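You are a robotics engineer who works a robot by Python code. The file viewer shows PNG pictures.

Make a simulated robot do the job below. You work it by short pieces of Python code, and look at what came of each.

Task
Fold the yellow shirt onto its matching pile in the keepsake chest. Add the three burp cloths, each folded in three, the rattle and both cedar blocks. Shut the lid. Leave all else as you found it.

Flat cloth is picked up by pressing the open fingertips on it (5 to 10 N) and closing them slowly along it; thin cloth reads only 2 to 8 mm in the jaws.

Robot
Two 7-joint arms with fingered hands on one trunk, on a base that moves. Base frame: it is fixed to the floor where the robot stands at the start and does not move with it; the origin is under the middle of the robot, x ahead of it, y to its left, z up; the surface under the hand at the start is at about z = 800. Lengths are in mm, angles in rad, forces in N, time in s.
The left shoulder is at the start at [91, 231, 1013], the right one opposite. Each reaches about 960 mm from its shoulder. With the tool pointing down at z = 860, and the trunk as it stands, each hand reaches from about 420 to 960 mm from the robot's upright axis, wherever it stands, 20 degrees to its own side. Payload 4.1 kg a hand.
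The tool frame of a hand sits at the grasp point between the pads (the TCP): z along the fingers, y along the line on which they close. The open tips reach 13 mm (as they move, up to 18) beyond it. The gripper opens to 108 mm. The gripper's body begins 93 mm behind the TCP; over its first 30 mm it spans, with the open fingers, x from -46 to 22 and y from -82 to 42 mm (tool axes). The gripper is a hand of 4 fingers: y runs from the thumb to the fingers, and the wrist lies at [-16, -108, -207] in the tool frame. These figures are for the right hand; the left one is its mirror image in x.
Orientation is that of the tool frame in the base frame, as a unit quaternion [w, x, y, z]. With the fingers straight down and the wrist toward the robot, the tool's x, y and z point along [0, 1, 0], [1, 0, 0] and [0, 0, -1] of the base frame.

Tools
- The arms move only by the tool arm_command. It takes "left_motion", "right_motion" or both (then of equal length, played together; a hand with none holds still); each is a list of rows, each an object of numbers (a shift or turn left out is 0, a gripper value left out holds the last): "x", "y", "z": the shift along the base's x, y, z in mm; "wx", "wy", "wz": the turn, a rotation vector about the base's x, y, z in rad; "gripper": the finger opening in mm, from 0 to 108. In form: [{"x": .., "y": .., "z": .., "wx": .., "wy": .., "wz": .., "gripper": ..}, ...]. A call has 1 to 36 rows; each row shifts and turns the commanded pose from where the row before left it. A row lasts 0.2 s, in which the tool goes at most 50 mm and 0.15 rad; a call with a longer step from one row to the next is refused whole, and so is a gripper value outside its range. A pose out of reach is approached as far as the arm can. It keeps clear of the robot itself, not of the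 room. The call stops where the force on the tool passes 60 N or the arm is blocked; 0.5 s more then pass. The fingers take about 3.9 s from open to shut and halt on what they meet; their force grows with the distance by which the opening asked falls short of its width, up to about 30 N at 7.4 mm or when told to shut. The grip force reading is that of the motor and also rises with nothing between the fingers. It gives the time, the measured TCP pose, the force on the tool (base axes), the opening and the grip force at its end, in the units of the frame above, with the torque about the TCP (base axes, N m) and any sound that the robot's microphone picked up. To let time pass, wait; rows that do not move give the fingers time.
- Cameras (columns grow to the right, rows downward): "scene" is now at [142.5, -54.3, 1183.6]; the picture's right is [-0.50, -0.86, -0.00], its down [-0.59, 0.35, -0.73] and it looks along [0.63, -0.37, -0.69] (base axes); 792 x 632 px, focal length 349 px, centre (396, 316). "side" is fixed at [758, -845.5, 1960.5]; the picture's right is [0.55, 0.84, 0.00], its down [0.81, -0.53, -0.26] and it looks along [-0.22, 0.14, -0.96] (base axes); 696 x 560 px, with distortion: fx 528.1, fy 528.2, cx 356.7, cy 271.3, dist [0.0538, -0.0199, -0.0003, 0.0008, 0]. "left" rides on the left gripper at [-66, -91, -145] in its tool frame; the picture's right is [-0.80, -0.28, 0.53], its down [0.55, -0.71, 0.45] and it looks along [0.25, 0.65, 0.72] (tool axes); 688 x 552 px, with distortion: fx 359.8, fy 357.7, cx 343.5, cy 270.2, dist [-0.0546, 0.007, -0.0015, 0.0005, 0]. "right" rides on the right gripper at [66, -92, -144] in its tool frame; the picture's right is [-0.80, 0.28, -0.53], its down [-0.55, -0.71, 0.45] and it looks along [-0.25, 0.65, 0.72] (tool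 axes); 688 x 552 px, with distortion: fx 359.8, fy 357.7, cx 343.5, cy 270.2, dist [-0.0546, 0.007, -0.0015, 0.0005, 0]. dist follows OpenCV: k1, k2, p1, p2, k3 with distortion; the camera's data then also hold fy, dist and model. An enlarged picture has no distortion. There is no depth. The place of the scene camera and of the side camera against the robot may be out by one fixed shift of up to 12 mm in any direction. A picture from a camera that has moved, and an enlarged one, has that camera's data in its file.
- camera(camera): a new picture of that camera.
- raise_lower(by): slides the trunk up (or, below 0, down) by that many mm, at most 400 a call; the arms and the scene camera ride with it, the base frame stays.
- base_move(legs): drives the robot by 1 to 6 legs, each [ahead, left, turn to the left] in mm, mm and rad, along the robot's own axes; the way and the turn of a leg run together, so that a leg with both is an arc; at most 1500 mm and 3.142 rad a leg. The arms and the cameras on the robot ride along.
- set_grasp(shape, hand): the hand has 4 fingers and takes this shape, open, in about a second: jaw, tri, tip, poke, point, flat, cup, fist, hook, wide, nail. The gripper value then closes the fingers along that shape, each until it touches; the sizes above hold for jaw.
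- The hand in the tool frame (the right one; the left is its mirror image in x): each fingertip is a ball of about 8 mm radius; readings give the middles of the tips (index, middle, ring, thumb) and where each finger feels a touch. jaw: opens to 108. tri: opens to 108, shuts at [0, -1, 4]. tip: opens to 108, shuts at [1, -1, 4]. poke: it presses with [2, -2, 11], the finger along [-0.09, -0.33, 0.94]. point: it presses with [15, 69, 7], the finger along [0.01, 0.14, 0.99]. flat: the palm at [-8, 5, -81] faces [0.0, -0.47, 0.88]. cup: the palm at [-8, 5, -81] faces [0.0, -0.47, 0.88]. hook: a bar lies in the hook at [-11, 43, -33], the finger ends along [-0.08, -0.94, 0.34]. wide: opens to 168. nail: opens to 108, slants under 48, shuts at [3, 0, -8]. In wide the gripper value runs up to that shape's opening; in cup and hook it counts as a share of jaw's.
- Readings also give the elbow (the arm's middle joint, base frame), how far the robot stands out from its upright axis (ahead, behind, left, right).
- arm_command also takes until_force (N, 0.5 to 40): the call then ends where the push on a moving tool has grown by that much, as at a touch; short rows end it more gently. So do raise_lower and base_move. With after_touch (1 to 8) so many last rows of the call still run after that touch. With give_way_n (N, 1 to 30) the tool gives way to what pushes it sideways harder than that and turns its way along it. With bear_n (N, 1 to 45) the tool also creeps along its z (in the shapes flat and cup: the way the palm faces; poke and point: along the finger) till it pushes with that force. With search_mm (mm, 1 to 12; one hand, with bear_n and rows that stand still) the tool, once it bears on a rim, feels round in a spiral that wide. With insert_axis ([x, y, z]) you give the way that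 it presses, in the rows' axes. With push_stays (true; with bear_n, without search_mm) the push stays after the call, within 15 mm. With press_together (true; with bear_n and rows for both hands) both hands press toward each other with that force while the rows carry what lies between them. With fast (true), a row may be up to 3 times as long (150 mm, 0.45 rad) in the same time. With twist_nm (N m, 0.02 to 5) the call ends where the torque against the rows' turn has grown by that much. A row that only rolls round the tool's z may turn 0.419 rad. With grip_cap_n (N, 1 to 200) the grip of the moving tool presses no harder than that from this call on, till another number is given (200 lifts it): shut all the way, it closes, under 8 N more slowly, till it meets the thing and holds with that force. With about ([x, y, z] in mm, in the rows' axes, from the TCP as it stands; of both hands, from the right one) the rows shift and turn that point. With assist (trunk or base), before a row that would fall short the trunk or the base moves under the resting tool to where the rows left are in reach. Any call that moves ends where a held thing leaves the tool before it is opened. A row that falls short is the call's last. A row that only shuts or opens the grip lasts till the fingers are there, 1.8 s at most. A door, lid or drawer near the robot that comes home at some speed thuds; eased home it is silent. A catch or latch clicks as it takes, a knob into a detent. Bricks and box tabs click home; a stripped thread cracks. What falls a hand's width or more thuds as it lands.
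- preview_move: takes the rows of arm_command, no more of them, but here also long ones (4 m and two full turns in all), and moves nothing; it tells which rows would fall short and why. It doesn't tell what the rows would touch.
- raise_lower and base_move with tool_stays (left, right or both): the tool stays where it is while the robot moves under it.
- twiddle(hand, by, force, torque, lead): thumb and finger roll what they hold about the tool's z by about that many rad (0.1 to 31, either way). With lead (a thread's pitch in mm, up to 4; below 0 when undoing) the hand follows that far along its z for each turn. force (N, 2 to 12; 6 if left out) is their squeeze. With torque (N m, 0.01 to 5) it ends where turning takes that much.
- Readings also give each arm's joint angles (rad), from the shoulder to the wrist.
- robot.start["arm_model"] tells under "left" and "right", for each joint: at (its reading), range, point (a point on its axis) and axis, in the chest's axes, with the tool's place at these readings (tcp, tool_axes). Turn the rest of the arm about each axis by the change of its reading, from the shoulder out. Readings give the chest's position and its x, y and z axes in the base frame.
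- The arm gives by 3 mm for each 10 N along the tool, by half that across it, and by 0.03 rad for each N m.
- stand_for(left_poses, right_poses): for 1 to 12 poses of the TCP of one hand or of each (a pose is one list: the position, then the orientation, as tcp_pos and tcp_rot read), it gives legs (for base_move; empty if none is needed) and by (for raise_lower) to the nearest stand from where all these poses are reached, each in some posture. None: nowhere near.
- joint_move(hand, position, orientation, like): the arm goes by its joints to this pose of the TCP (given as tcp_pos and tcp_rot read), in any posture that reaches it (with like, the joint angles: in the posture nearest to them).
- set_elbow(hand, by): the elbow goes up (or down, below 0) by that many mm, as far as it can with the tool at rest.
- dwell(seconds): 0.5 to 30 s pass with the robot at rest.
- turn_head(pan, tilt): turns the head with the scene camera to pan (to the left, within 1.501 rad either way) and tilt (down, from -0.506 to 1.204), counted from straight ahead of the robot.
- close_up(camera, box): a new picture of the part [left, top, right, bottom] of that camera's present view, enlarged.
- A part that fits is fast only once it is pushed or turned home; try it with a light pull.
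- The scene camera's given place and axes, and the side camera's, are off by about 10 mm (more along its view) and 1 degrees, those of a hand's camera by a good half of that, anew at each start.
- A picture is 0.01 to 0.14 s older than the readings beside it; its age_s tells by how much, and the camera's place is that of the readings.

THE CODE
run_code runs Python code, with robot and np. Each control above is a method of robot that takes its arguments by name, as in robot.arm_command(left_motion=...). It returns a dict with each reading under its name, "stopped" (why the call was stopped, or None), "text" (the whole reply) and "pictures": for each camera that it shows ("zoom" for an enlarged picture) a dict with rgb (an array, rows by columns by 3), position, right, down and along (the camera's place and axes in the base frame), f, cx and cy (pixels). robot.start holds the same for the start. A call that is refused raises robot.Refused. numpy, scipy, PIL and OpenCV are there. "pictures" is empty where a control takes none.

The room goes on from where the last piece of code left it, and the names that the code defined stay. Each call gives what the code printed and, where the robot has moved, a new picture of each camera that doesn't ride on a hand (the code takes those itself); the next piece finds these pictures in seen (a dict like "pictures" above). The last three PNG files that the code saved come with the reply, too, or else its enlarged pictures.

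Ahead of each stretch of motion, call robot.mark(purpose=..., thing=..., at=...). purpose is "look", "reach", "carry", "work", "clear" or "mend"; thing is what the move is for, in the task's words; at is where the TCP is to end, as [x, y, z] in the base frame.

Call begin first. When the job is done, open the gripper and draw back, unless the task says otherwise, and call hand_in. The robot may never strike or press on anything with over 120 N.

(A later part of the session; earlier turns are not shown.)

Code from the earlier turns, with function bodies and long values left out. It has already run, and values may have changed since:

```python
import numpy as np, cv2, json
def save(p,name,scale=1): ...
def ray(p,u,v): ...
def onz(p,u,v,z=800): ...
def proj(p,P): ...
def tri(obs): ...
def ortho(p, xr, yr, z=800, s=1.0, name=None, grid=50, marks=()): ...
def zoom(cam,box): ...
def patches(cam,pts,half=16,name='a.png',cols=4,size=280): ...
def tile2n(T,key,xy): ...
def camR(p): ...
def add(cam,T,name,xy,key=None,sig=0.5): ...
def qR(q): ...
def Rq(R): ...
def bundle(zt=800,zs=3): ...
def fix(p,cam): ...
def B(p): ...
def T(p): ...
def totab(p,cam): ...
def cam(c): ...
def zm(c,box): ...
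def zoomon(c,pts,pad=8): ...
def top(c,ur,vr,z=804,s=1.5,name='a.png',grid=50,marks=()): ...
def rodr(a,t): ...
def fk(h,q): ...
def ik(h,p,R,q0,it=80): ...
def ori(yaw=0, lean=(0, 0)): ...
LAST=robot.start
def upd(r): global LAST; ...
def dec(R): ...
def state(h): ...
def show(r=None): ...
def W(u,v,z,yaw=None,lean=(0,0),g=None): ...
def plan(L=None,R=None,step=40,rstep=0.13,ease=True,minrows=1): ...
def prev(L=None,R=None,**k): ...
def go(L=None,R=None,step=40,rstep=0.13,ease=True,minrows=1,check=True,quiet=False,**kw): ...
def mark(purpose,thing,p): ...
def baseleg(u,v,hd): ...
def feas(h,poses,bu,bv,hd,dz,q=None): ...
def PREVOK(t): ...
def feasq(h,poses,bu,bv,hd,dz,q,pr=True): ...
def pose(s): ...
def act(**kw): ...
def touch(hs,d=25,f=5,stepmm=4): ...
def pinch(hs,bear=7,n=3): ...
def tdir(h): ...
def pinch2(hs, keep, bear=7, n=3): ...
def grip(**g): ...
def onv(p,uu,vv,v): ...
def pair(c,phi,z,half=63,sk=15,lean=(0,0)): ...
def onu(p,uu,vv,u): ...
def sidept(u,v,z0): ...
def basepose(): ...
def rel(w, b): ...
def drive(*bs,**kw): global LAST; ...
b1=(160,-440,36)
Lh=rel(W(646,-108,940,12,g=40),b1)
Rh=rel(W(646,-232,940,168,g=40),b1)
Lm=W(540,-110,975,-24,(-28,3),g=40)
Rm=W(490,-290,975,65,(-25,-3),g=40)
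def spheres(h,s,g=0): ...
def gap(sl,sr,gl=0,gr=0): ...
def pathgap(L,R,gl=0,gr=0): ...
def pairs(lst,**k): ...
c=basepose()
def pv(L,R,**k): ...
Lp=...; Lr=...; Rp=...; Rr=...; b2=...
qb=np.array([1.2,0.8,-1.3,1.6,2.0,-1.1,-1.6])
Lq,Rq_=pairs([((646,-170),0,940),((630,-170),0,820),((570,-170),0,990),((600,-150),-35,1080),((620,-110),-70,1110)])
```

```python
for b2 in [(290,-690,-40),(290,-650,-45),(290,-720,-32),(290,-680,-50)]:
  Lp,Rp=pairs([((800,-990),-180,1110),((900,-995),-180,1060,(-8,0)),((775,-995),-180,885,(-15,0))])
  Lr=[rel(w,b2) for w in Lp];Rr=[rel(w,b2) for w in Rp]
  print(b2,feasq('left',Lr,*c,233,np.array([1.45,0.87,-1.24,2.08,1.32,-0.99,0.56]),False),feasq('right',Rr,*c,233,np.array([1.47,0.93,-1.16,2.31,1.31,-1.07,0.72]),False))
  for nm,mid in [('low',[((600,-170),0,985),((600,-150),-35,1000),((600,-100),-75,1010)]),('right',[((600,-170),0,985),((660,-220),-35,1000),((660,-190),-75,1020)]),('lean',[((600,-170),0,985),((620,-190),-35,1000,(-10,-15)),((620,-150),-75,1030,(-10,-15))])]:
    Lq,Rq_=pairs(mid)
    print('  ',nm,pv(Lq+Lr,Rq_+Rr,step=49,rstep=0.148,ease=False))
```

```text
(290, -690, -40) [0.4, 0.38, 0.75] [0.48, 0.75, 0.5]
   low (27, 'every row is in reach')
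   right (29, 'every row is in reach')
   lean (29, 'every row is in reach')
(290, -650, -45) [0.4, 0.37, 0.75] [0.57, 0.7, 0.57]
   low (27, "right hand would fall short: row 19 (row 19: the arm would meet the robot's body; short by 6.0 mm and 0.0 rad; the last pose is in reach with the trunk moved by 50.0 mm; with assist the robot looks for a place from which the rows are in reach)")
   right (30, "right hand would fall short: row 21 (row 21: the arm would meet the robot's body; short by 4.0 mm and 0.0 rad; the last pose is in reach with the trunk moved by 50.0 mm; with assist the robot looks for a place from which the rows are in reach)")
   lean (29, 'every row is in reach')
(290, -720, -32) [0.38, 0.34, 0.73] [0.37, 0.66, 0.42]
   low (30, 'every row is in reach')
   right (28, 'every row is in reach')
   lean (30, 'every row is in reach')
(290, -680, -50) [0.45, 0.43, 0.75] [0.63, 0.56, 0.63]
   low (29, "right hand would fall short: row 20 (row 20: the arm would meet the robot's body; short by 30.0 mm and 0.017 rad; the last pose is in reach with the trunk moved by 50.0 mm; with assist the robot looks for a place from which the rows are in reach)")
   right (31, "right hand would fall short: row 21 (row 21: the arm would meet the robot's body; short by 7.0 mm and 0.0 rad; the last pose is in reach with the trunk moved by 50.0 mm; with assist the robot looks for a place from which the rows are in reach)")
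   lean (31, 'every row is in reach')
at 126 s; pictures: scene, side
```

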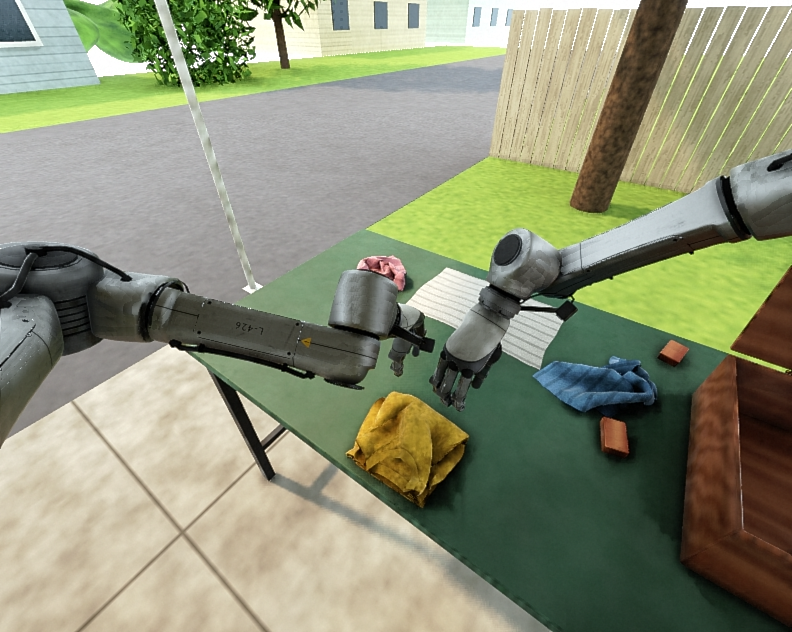

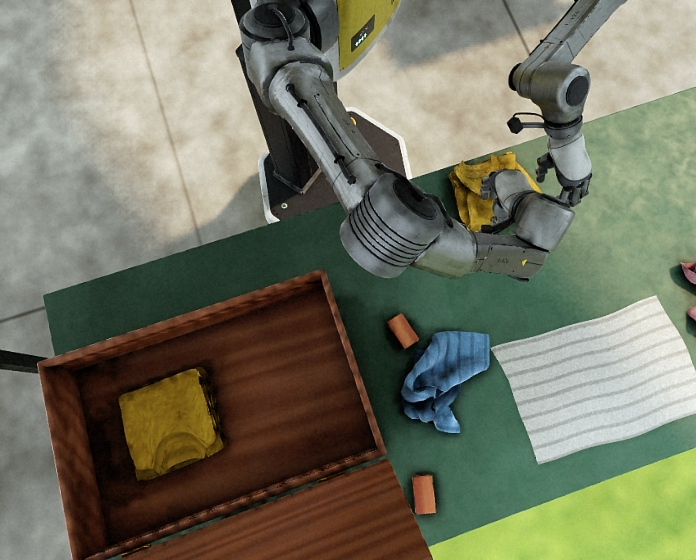

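```python
b2=(290,-705,-36)
go(L=[W(650,-108,870,12),W(650,-108,834,12,(1,0))],R=[W(649,-232,870,168),W(649,-232,834,168,(1,0))],step=25,quiet=True)
touch(['left','right'],28)
save(cam('right'),'c.png')
pinch2(['left','right'],{'left':-0.7,'right':0.8},bear=8,n=2)
save(cam('left'),'a.png');save(cam('right'),'b.png')
```

```text
t 129.9 stopped: stopped in row 6 (right hand): the force on the tool changed by as much as was asked; the commanded pose now lies on the row's line, as far along as the tool got
  left [ 651.  -108.7  819.    11.9    1.1   -0.2] F [ 0.6 -0.4  1. ] w 39.8 gf 0.1 elbow [ 298.  105. 1111.]
  right [ 650.4 -231.9  820.5  167.8    0.9    0.1] F [-0.3 -1.1  3.7] w 39.0 gf 0.0 elbow [ 748. -493. 1250.]
  base [ 163.4 -440.3] 36.5 chest z 1220.8
t 132.6 stopped: None
  left [ 638.2 -112.   818.    11.9    1.1   -0.2] F [0.5 0.1 6.2] w 0.0 gf 30.5 elbow [ 290.  108. 1107.]
  right [ 634.4 -228.3  819.7  167.9    1.1   -0.1] F [-0.1 -0.   6.8] w 0.0 gf 30.4 elbow [ 746. -489. 1249.]
  base [ 163.4 -440.3] 36.5 chest z 1220.9
left [[-11.7, 3.2, 5.7], [12.0, 2.6, 5.6], [27.2, -0.2, -0.7], [-0.5, -10.8, 2.9]] None
right [[8.2, 4.1, 5.2], [-10.6, 6.4, 4.4], [-27.3, 0.5, 0.7], [0.5, -9.8, 3.4]] None
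at 133 s; pictures: scene, side, c.png, a.png, b.png
```

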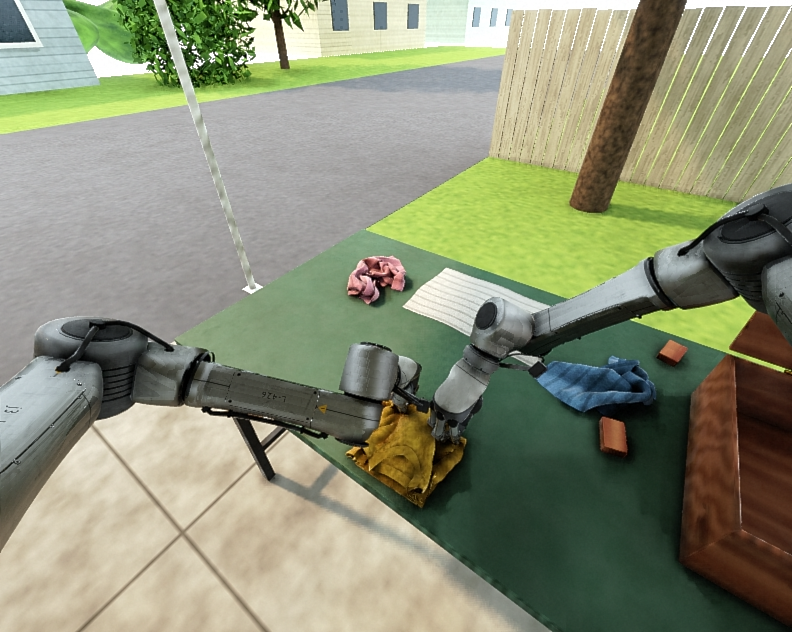

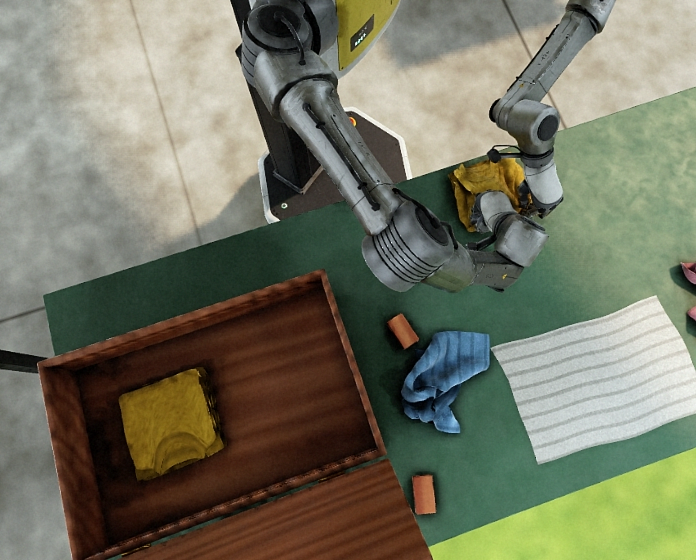

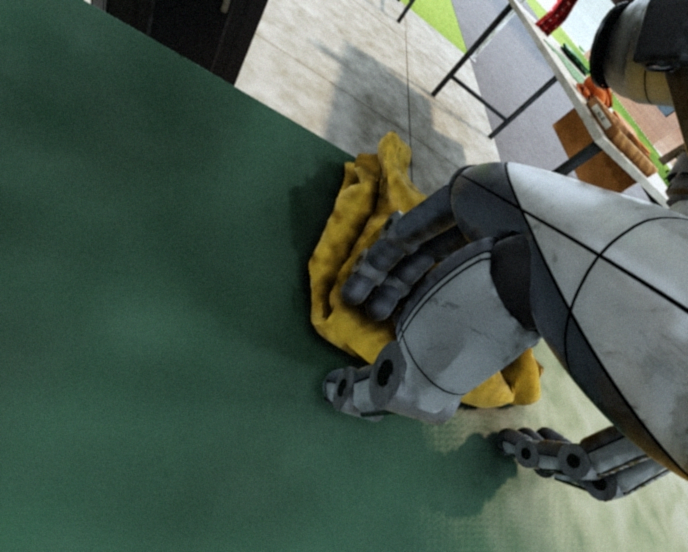

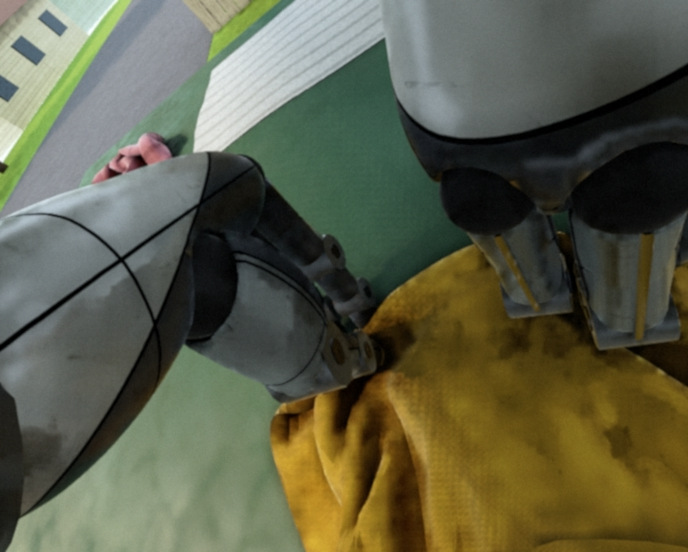

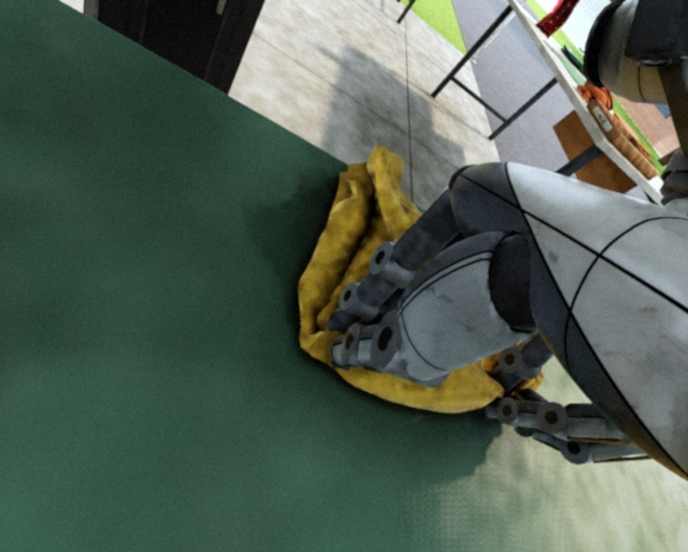

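```python
mark('carry','folded yellow shirt to the pile',[775,-1057,885])
go(L=[W(632,-110,850,12),W(612,-109,890,12)],R=[W(630,-230,851,168),W(611,-231,890,168)],step=16)
print(LAST['left_fingertips'],LAST['right_fingertips'])
save(cam('left'),'a.png');save(zm('right',[200,100,600,460]),'b.png')
save(zoomon('scene',[[480,-280,800],[680,-50,900],[480,-50,800],[680,-280,900]],10),'c.png',1.2)
```

```text
t 135.1 stopped: None
  left [ 611.5 -107.9  886.    11.9   -0.     0.2] F [ 0.5 -0.3 -0.8] w 0.0 gf 29.8 elbow [ 272.  133. 1149.]
  right [ 612.1 -231.1  886.3  168.5   -0.1    0.1] F [-1.4 -0.1 -1.2] w 0.0 gf 30.2 elbow [ 743. -500. 1306.]
  base [ 163.4 -440.3] 36.5 chest z 1220.7
[[-10.1, 4.8, 4.7], [12.7, 1.8, 5.7], [27.2, -0.2, -0.7], [-1.4, -9.3, 2.9]] [[8.2, 4.1, 5.2], [-7.4, 6.0, 3.7], [-27.3, 0.5, 0.7], [1.2, -7.6, 3.8]]
at 136 s; pictures: scene, side, a.png, b.png, c.png
```

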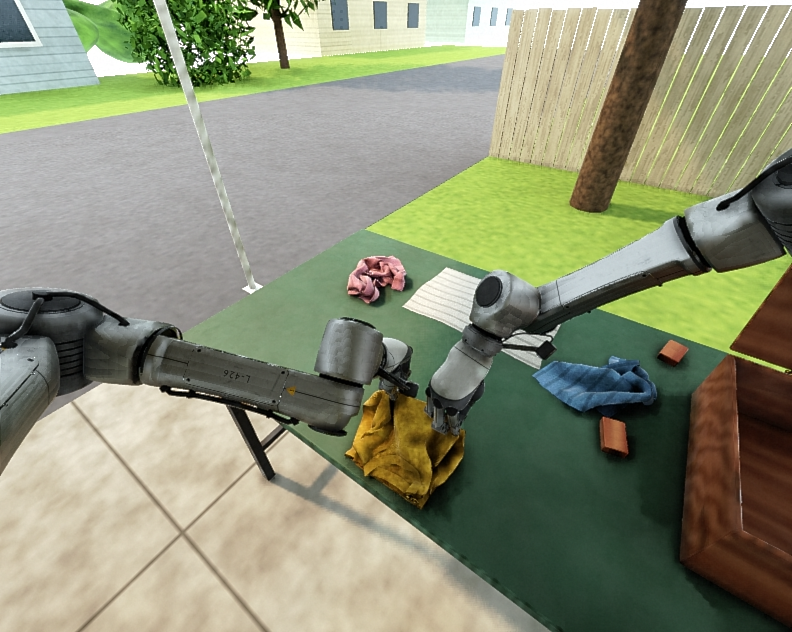

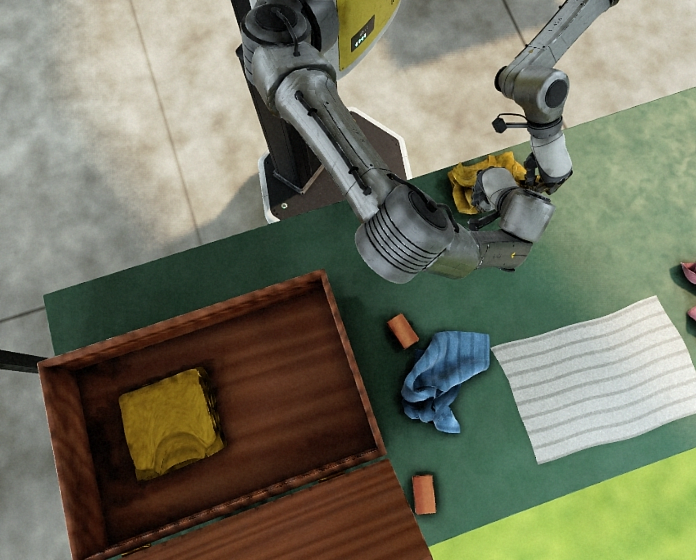

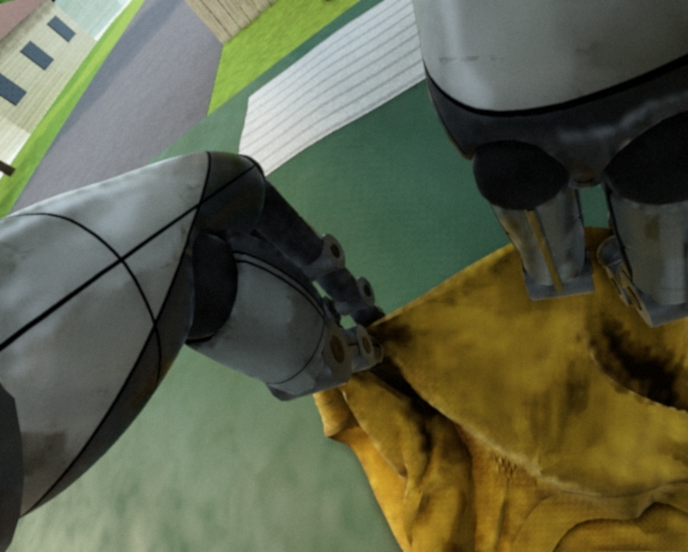

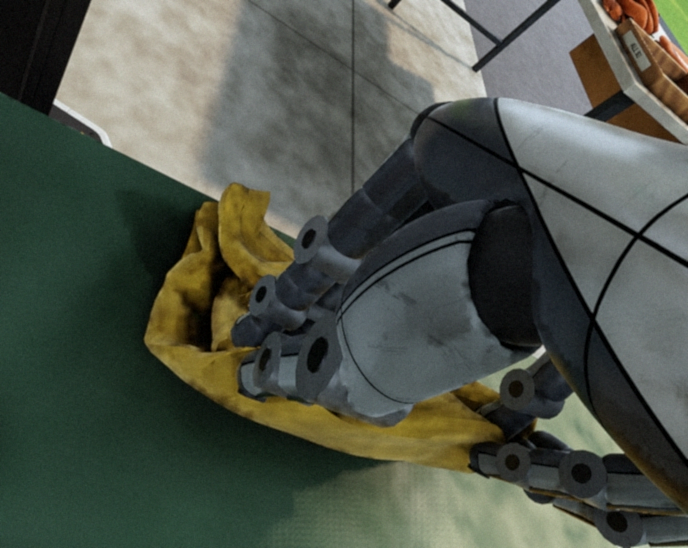

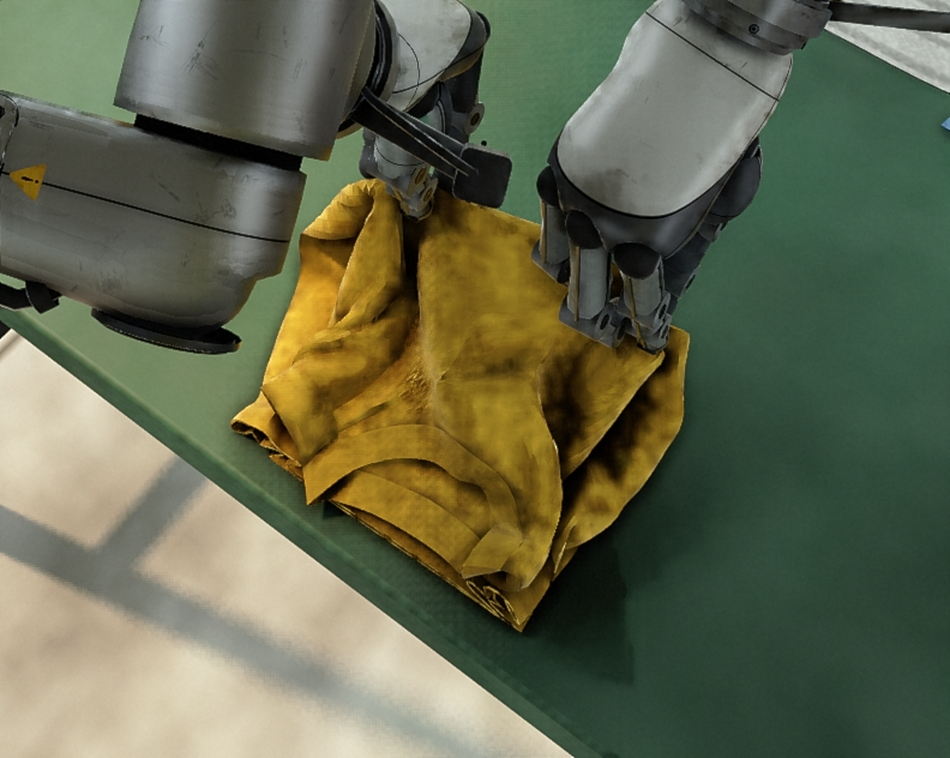

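```python
go(L=[W(585,-108,945,12),W(575,-108,1005,12)],R=[W(585,-232,945,168),W(575,-232,1005,168)],step=20)
print(LAST['left_fingertips'],LAST['right_fingertips'])
save(cam('left'),'a.png');save(cam('right'),'b.png')
save(zoomon('scene',[[520,-290,800],[620,-50,1020],[520,-50,800],[620,-290,1020]],10),'c.png',1.2)
```

```text
t 139.2 stopped: None
  left [ 574.8 -109.3 1006.    11.9   -0.     0.2] F [ 0.2 -1.3  0.7] w 0.0 gf 29.8 elbow [ 253.  153. 1232.]
  right [ 574.6 -233.  1005.4  167.9    0.1    0.2] F [-0.8 -0.6 -1.5] w 0.0 gf 30.0 elbow [ 724. -526. 1389.]
  base [ 163.4 -440.3] 36.5 chest z 1221.1
[[-10.5, 6.4, 5.1], [12.7, 1.8, 5.7], [27.2, -0.2, -0.7], [-0.8, -7.3, 2.7]] [[8.2, 4.1, 5.2], [-11.6, 1.2, 3.7], [-27.3, 0.5, 0.7], [1.2, -7.6, 3.8]]
at 140 s; pictures: scene, side, a.png, b.png, c.png
```

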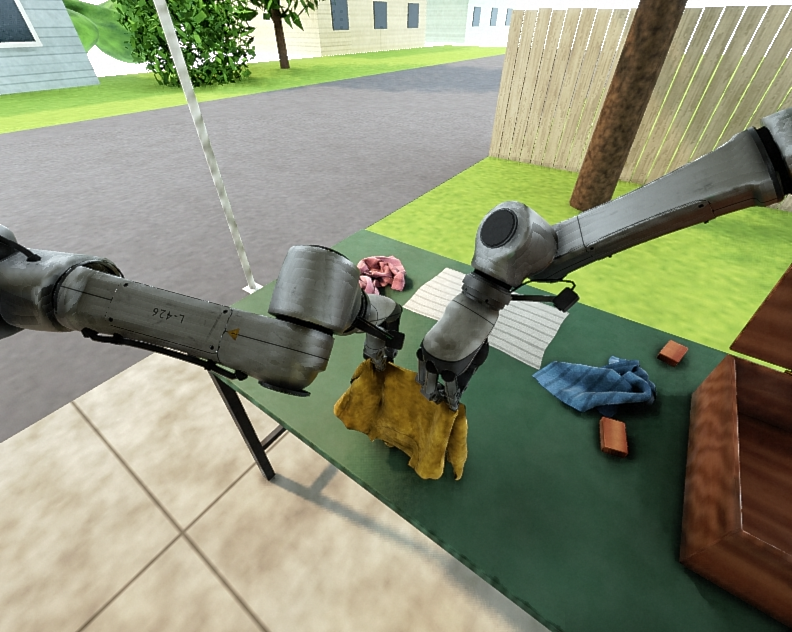

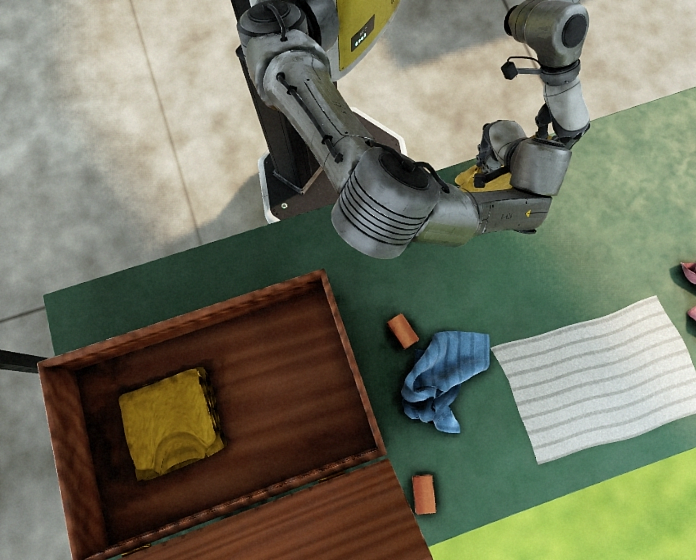

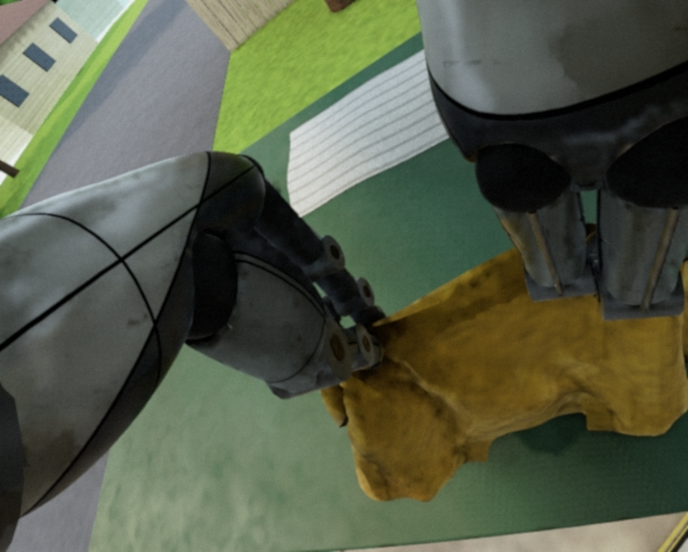

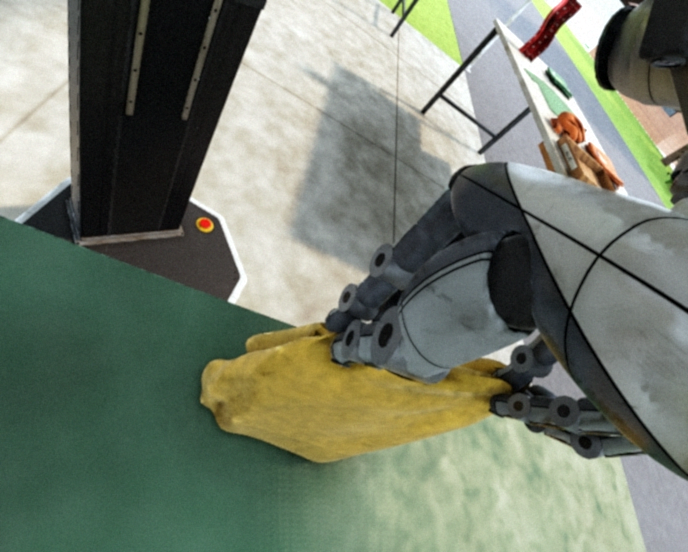

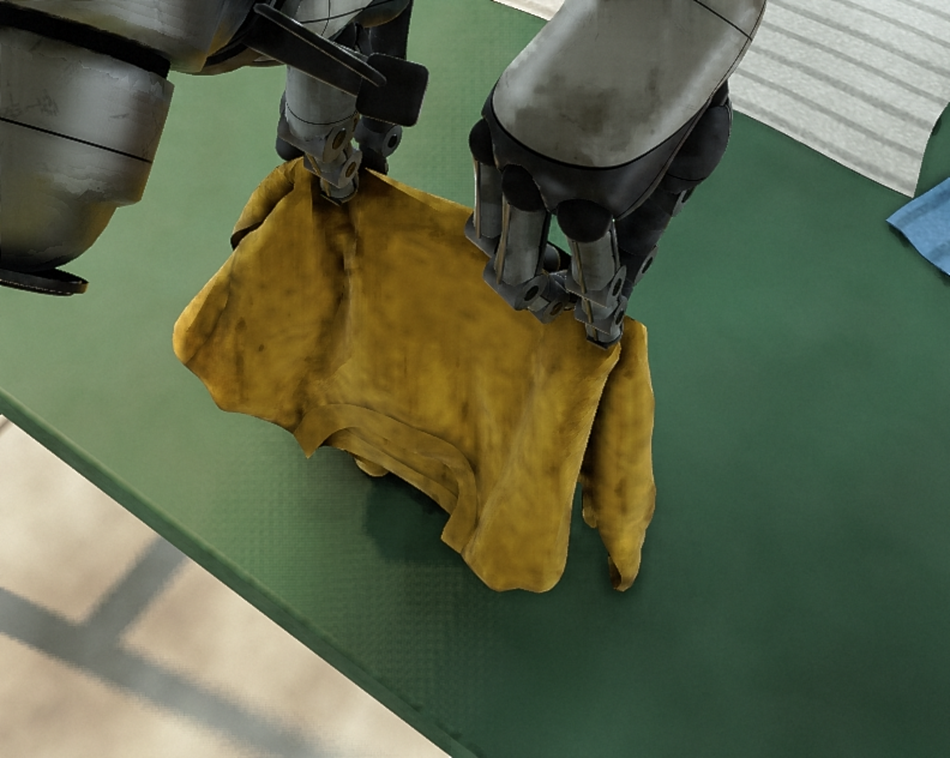

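```python
Zs=zoomon('scene',[[520,-290,800],[620,-50,1020],[520,-50,800],[620,-290,1020]],10);pl_=cam('left');pr_=cam('right')
def t2(a,b): 
    X,e=tri([(Zs,a[0]/1.2,a[1]/1.2),(pl_,*b)]);return X.round(),e
print('collar tip L',t2((308,456),(486,461)));print('collar tip R',t2((443,537),(588,429)))
print('shoulder L',t2((178,350),(368,495)),t2((220,408),(430,500)))
print('shoulder R',t2((490,588),(655,434)))
for uv in [(178,340),(220,408),(372,475),(490,588),(555,588),(622,590),(655,505),(645,322),(240,235)]: print(uv,[onu(Zs,uv[0]/1.2,uv[1]/1.2,u).round() for u in (550,575,600)])
save(zm('left',[300,230,688,520]),'a.png',1.4);save(zm('right',[170,280,540,500]),'b.png',1.4)
save(zm('side',[430,130,600,260]),'c.png',1.3)
```

```text
collar tip L (array([ 527., -127.,  855.]), [0.3, 0.3])
collar tip R (array([ 536., -199.,  841.]), [1.7, 1.7])
shoulder L (array([515., -56., 900.]), [2.9, 2.9]) (array([507., -92., 889.]), [0.1, 0.1])
shoulder R (array([ 524., -232.,  852.]), [1.5, 1.5])
(178, 340) [array([550., -16., 831.]), array([575.,  16., 775.]), array([600.,  47., 720.])]
(220, 408) [array([550., -42., 787.]), array([575., -12., 728.]), array([600.,  17., 668.])]
(372, 475) [array([ 550., -148.,  826.]), array([ 575., -129.,  769.]), array([ 600., -110.,  713.])]
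(490, 588) [array([ 550., -221.,  793.]), array([ 575., -208.,  734.]), array([ 600., -196.,  674.])]
(555, 588) [array([ 550., -254.,  834.]), array([ 575., -245.,  779.]), array([ 600., -236.,  724.])]
(622, 590) [array([ 550., -284.,  870.]), array([ 575., -278.,  818.]), array([ 600., -272.,  766.])]
(655, 505) [array([ 550., -289.,  948.]), array([ 575., -283.,  903.]), array([ 600., -277.,  859.])]
(645, 322) [array([ 550., -270., 1052.]), array([ 575., -262., 1018.]), array([ 600., -254.,  983.])]
(240, 235) [array([550., -75., 962.]), array([575., -48., 919.]), array([600., -22., 875.])]
at 141 s; pictures: a.png, b.png, c.png
```

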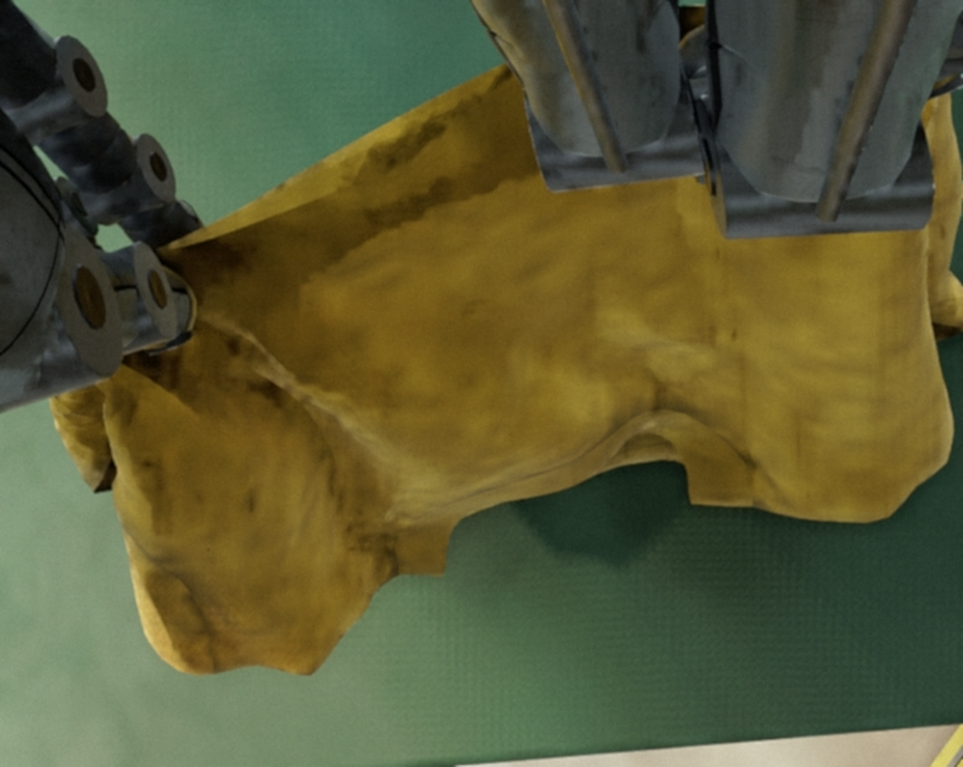

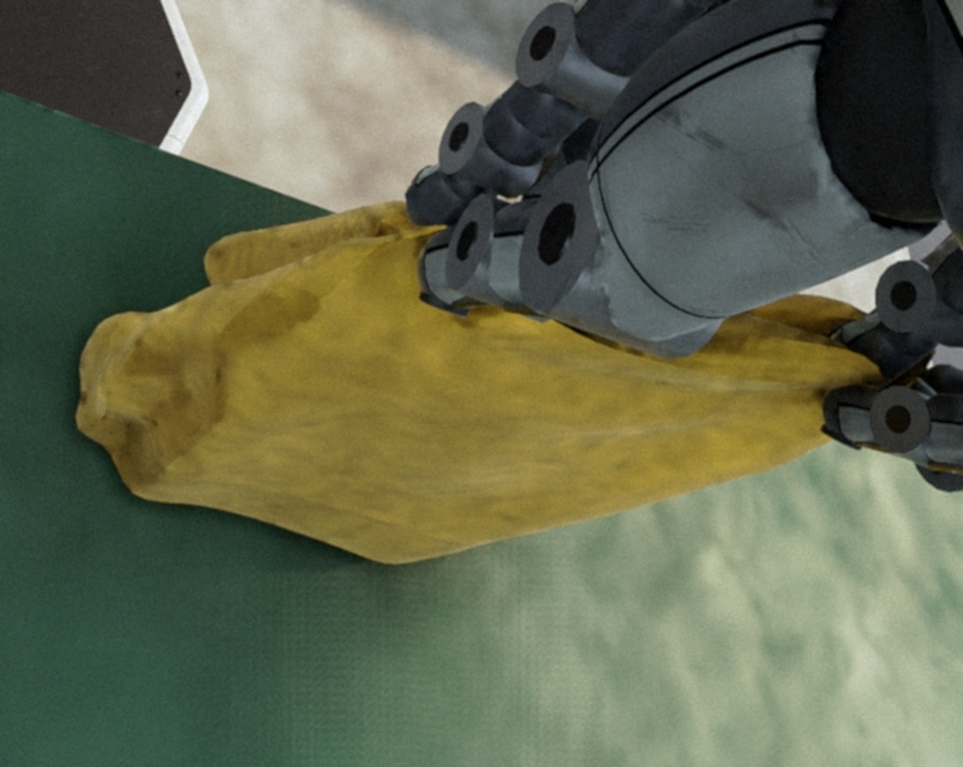

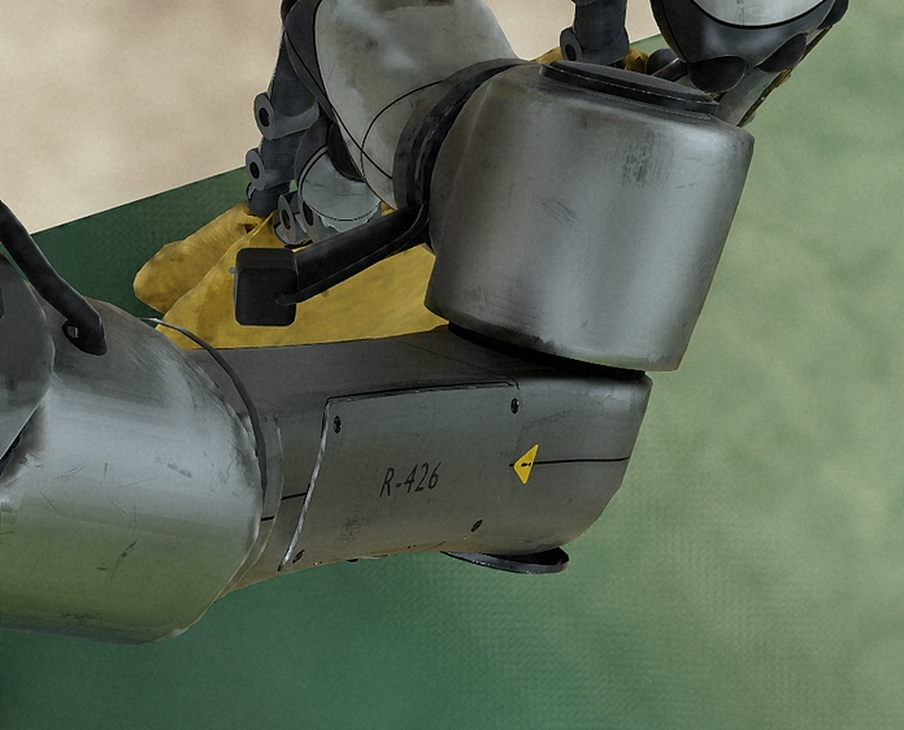

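```python
Lp,Rp=pairs([((800,-990),-180,1150),((925,-997),-180,1060,(-10,0)),((775,-997),-180,885,(-15,0))])
Lr=[rel(w,b2) for w in Lp];Rr=[rel(w,b2) for w in Rp]
print([w['s'].round() for w in Lr]);print([w['s'].round() for w in Rr])
for nm,mid in [('a',[((610,-185),-30,1020,(-6,-10)),((630,-170),-70,1045,(-10,-15))]),('b',[((630,-200),-30,1020),((660,-190),-70,1045)]),('c',[((600,-180),-35,1020,(-10,-15)),((620,-150),-75,1040,(-10,-15))])]:
    Lq,Rq_=pairs(mid)
    print(nm,pv(Lq+Lr,Rq_+Rr,step=49,rstep=0.148,ease=False),pv(Lq+Lr[:1],Rq_+Rr[:1],step=30,rstep=0.09),pathgap(Lq+Lr,Rq_+Rr))
```

```text
[array([ 648.,  -58., 1150.,  -96.,    0.,    0.]), array([ 692.,   59., 1060.,  -96.,   -3.,  -10.]), array([647., -84., 885., -96.,  -5., -14.])]
[array([ 530.,  -21., 1150.,   60.,    0.,    0.]), array([ 574.,   96., 1060.,   60.,   -3.,  -10.]), array([529., -47., 885.,  60.,  -5., -14.])]
a (29, 'every row is in reach') (24, 'every row is in reach') [(24, 20, 11), (18, 20, 7), (19, 20, 11), (35, 20, 12), (35, 20, 12)]
b (26, 'every row is in reach') (23, 'every row is in reach') [(33, 20, 12), (32, 20, 12), (33, 20, 12), (35, 20, 12), (35, 20, 12)]
c (29, 'every row is in reach') (24, 'every row is in reach') [(18, 20, 7), (17, 20, 7), (20, 20, 11), (35, 20, 12), (35, 20, 12)]
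at 141 s; pictures: scene, side
```

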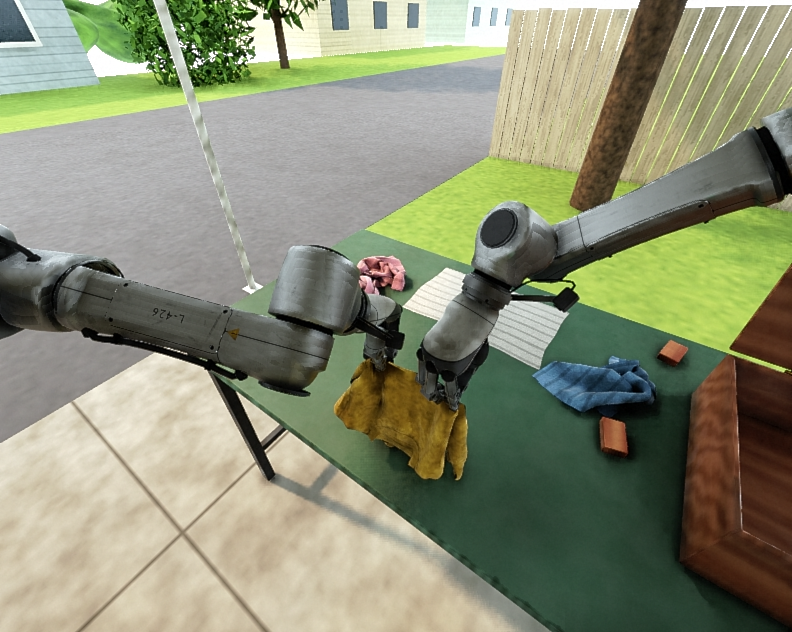

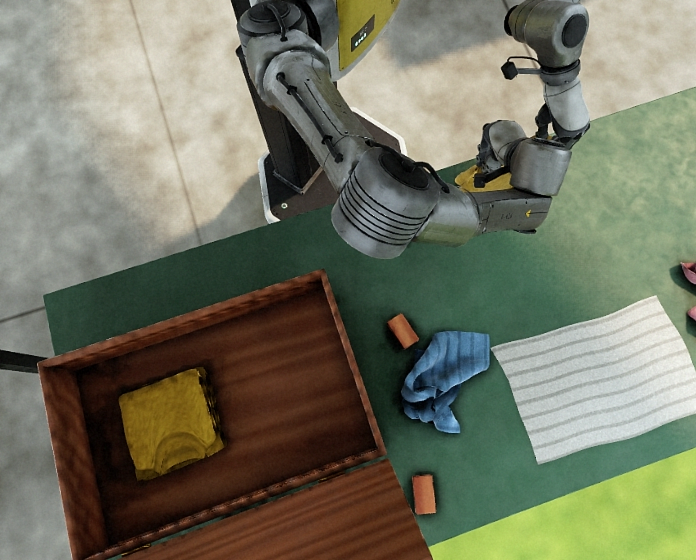

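```python
Lq,Rq_=pairs([((630,-200),-30,1022),((660,-190),-70,1048),((625,-110),-92,1100)])
print(pv(Lq+Lr[:1],Rq_+Rr[:1],step=30,rstep=0.09))
go(L=Lq+Lr[:1],R=Rq_+Rr[:1],step=30,rstep=0.09)
print(LAST['left_joint angles'],LAST['right_joint angles'])
assert LAST['stopped'] is None and LAST['left_grasp_force']>25 and LAST['right_grasp_force']>25
save(cam('left'),'a.png');save(cam('right'),'b.png')
```

```text
(23, 'every row is in reach')
t 147.2 stopped: None
  left [ 647.6  -56.9 1149.4  -95.3   -0.1    0.1] F [ 0.8 -0.7 -0.1] w 0.0 gf 30.0 elbow [ 335.   97. 1301.]
  right [ 528.8  -20.4 1150.2   60.3   -0.1   -0.1] F [ 0.8 -0.2 -0.9] w 0.0 gf 30.1 elbow [ 419. -378. 1584.]
  base [ 163.4 -440.3] 36.5 chest z 1221.2
[1.6, 0.663, -1.037, 1.353, 2.251, -1.611, -1.154] [2.756, 0.288, -2.515, 2.051, 0.991, -0.08, 2.299]
at 148 s; pictures: scene, side, a.png, b.png
```

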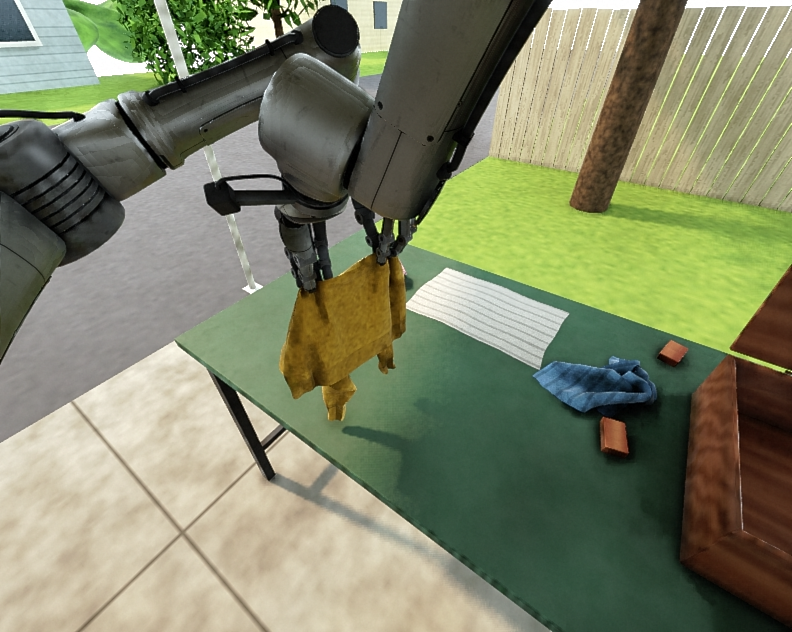

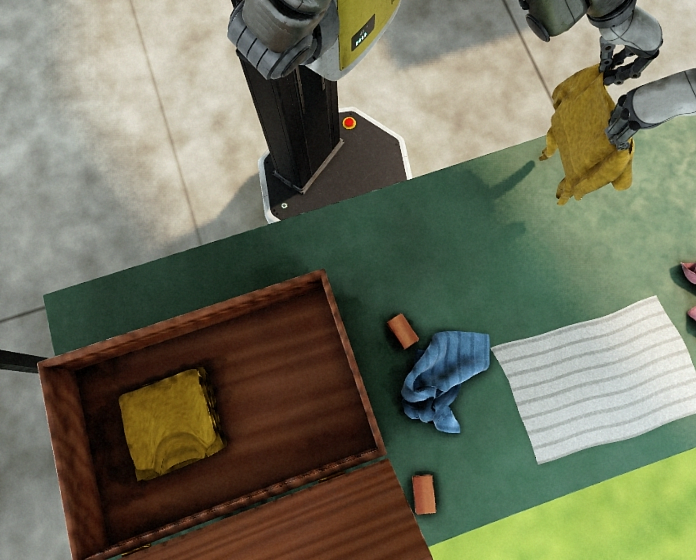

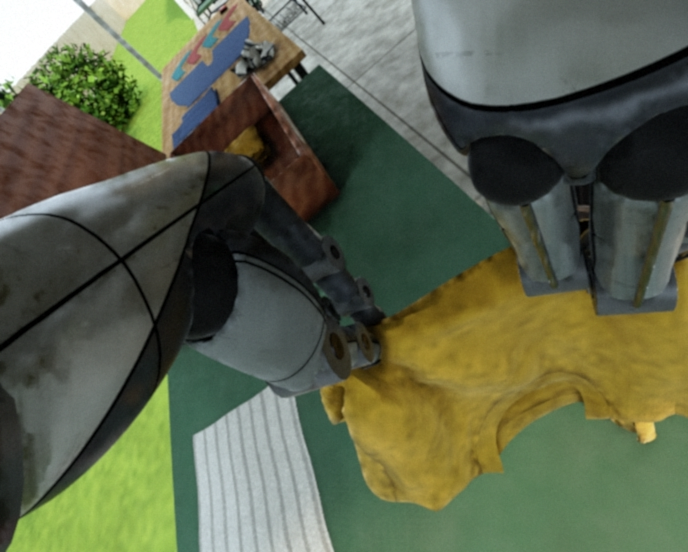

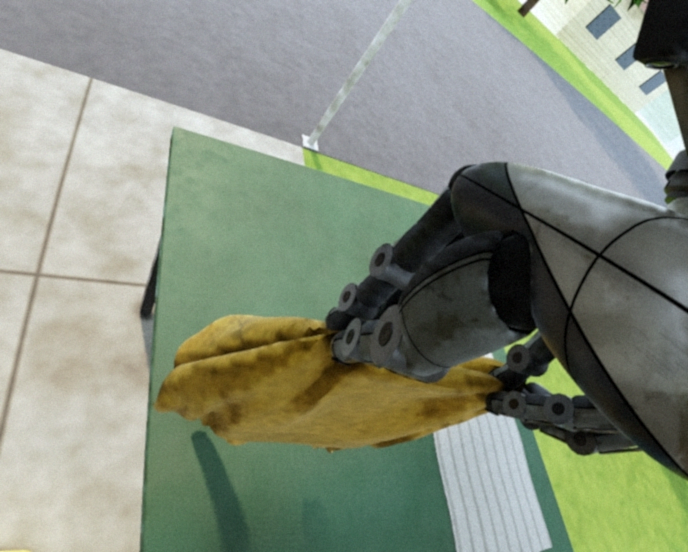

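```python
Zs=zm('scene',[260,240,430,430]);Zd=zm('side',[520,50,660,215])
save(Zs,'a.png',1.3);save(Zd,'b.png',1.3)
print(Zs['rgb'].shape,Zd['rgb'].shape)
sc=cam('scene');sd=cam('side')
print(tri([(sc,335,420),(sd,541,160)]),tri([(sc,387,373),(sd,560,204)]))
```

```text
(632, 792, 3) (562, 696, 3)
(array([536.32062503, -26.40344796, 815.49776179]), [3.1, 3.1]) (array([664.70440044, -56.55099178, 859.07703112]), [0.7, 0.7])
at 152 s; pictures: a.png, b.png
```

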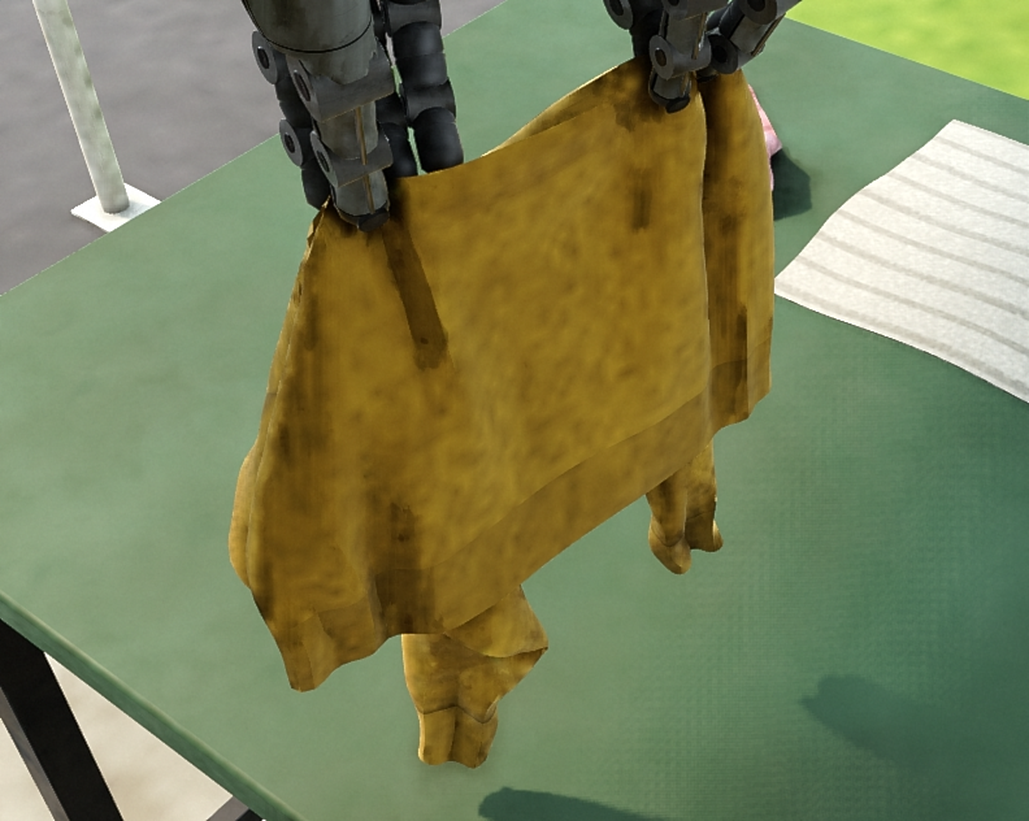

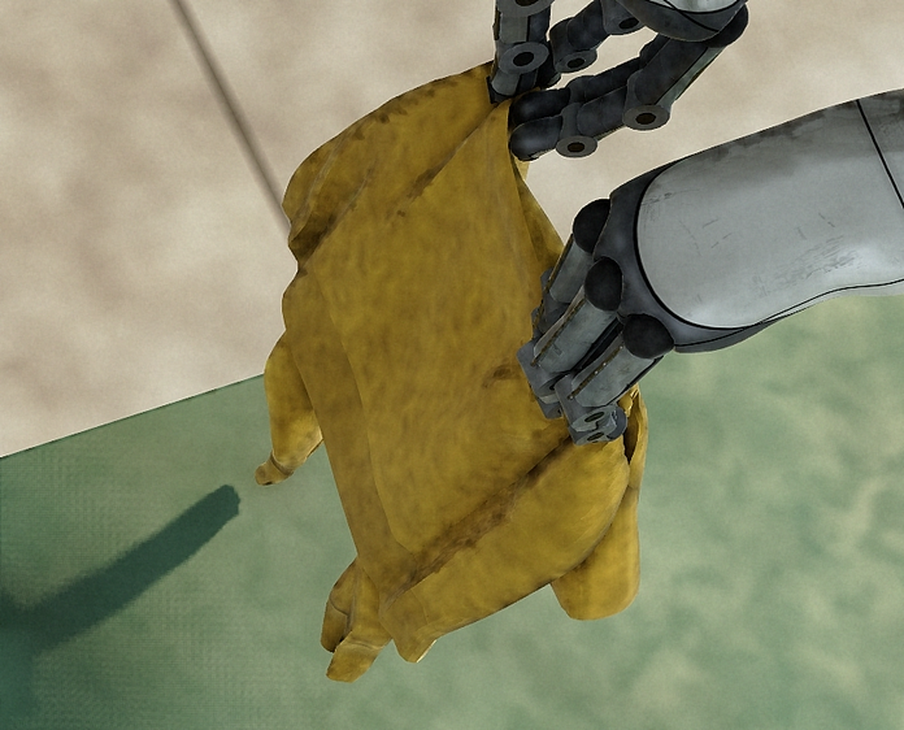

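```python
upd(robot.raise_lower(by=140))
drive(b2)
assert LAST['left_grasp_force']>25 and LAST['right_grasp_force']>25
save(cam('left'),'a.png');save(cam('right'),'b.png')
```

```text
t 159.4 stopped: None
  left [  795.  -1056.9  1289.7  -167.9    -0.      0.2] F [-1.3  0.5  0.4] w 0.0 gf 30.0 elbow [ 850. -713. 1440.]
  right [ 794.6 -933.  1289.9  -12.4   -0.1    0.2] F [ 0.   0.3 -0.8] w 0.0 gf 30.3 elbow [ 420. -933. 1724.]
  base [ 283.3 -707. ] -36.6 chest z 1360.5
  ! cut short: leg 1
at 160 s; pictures: scene, side, a.png, b.png
```

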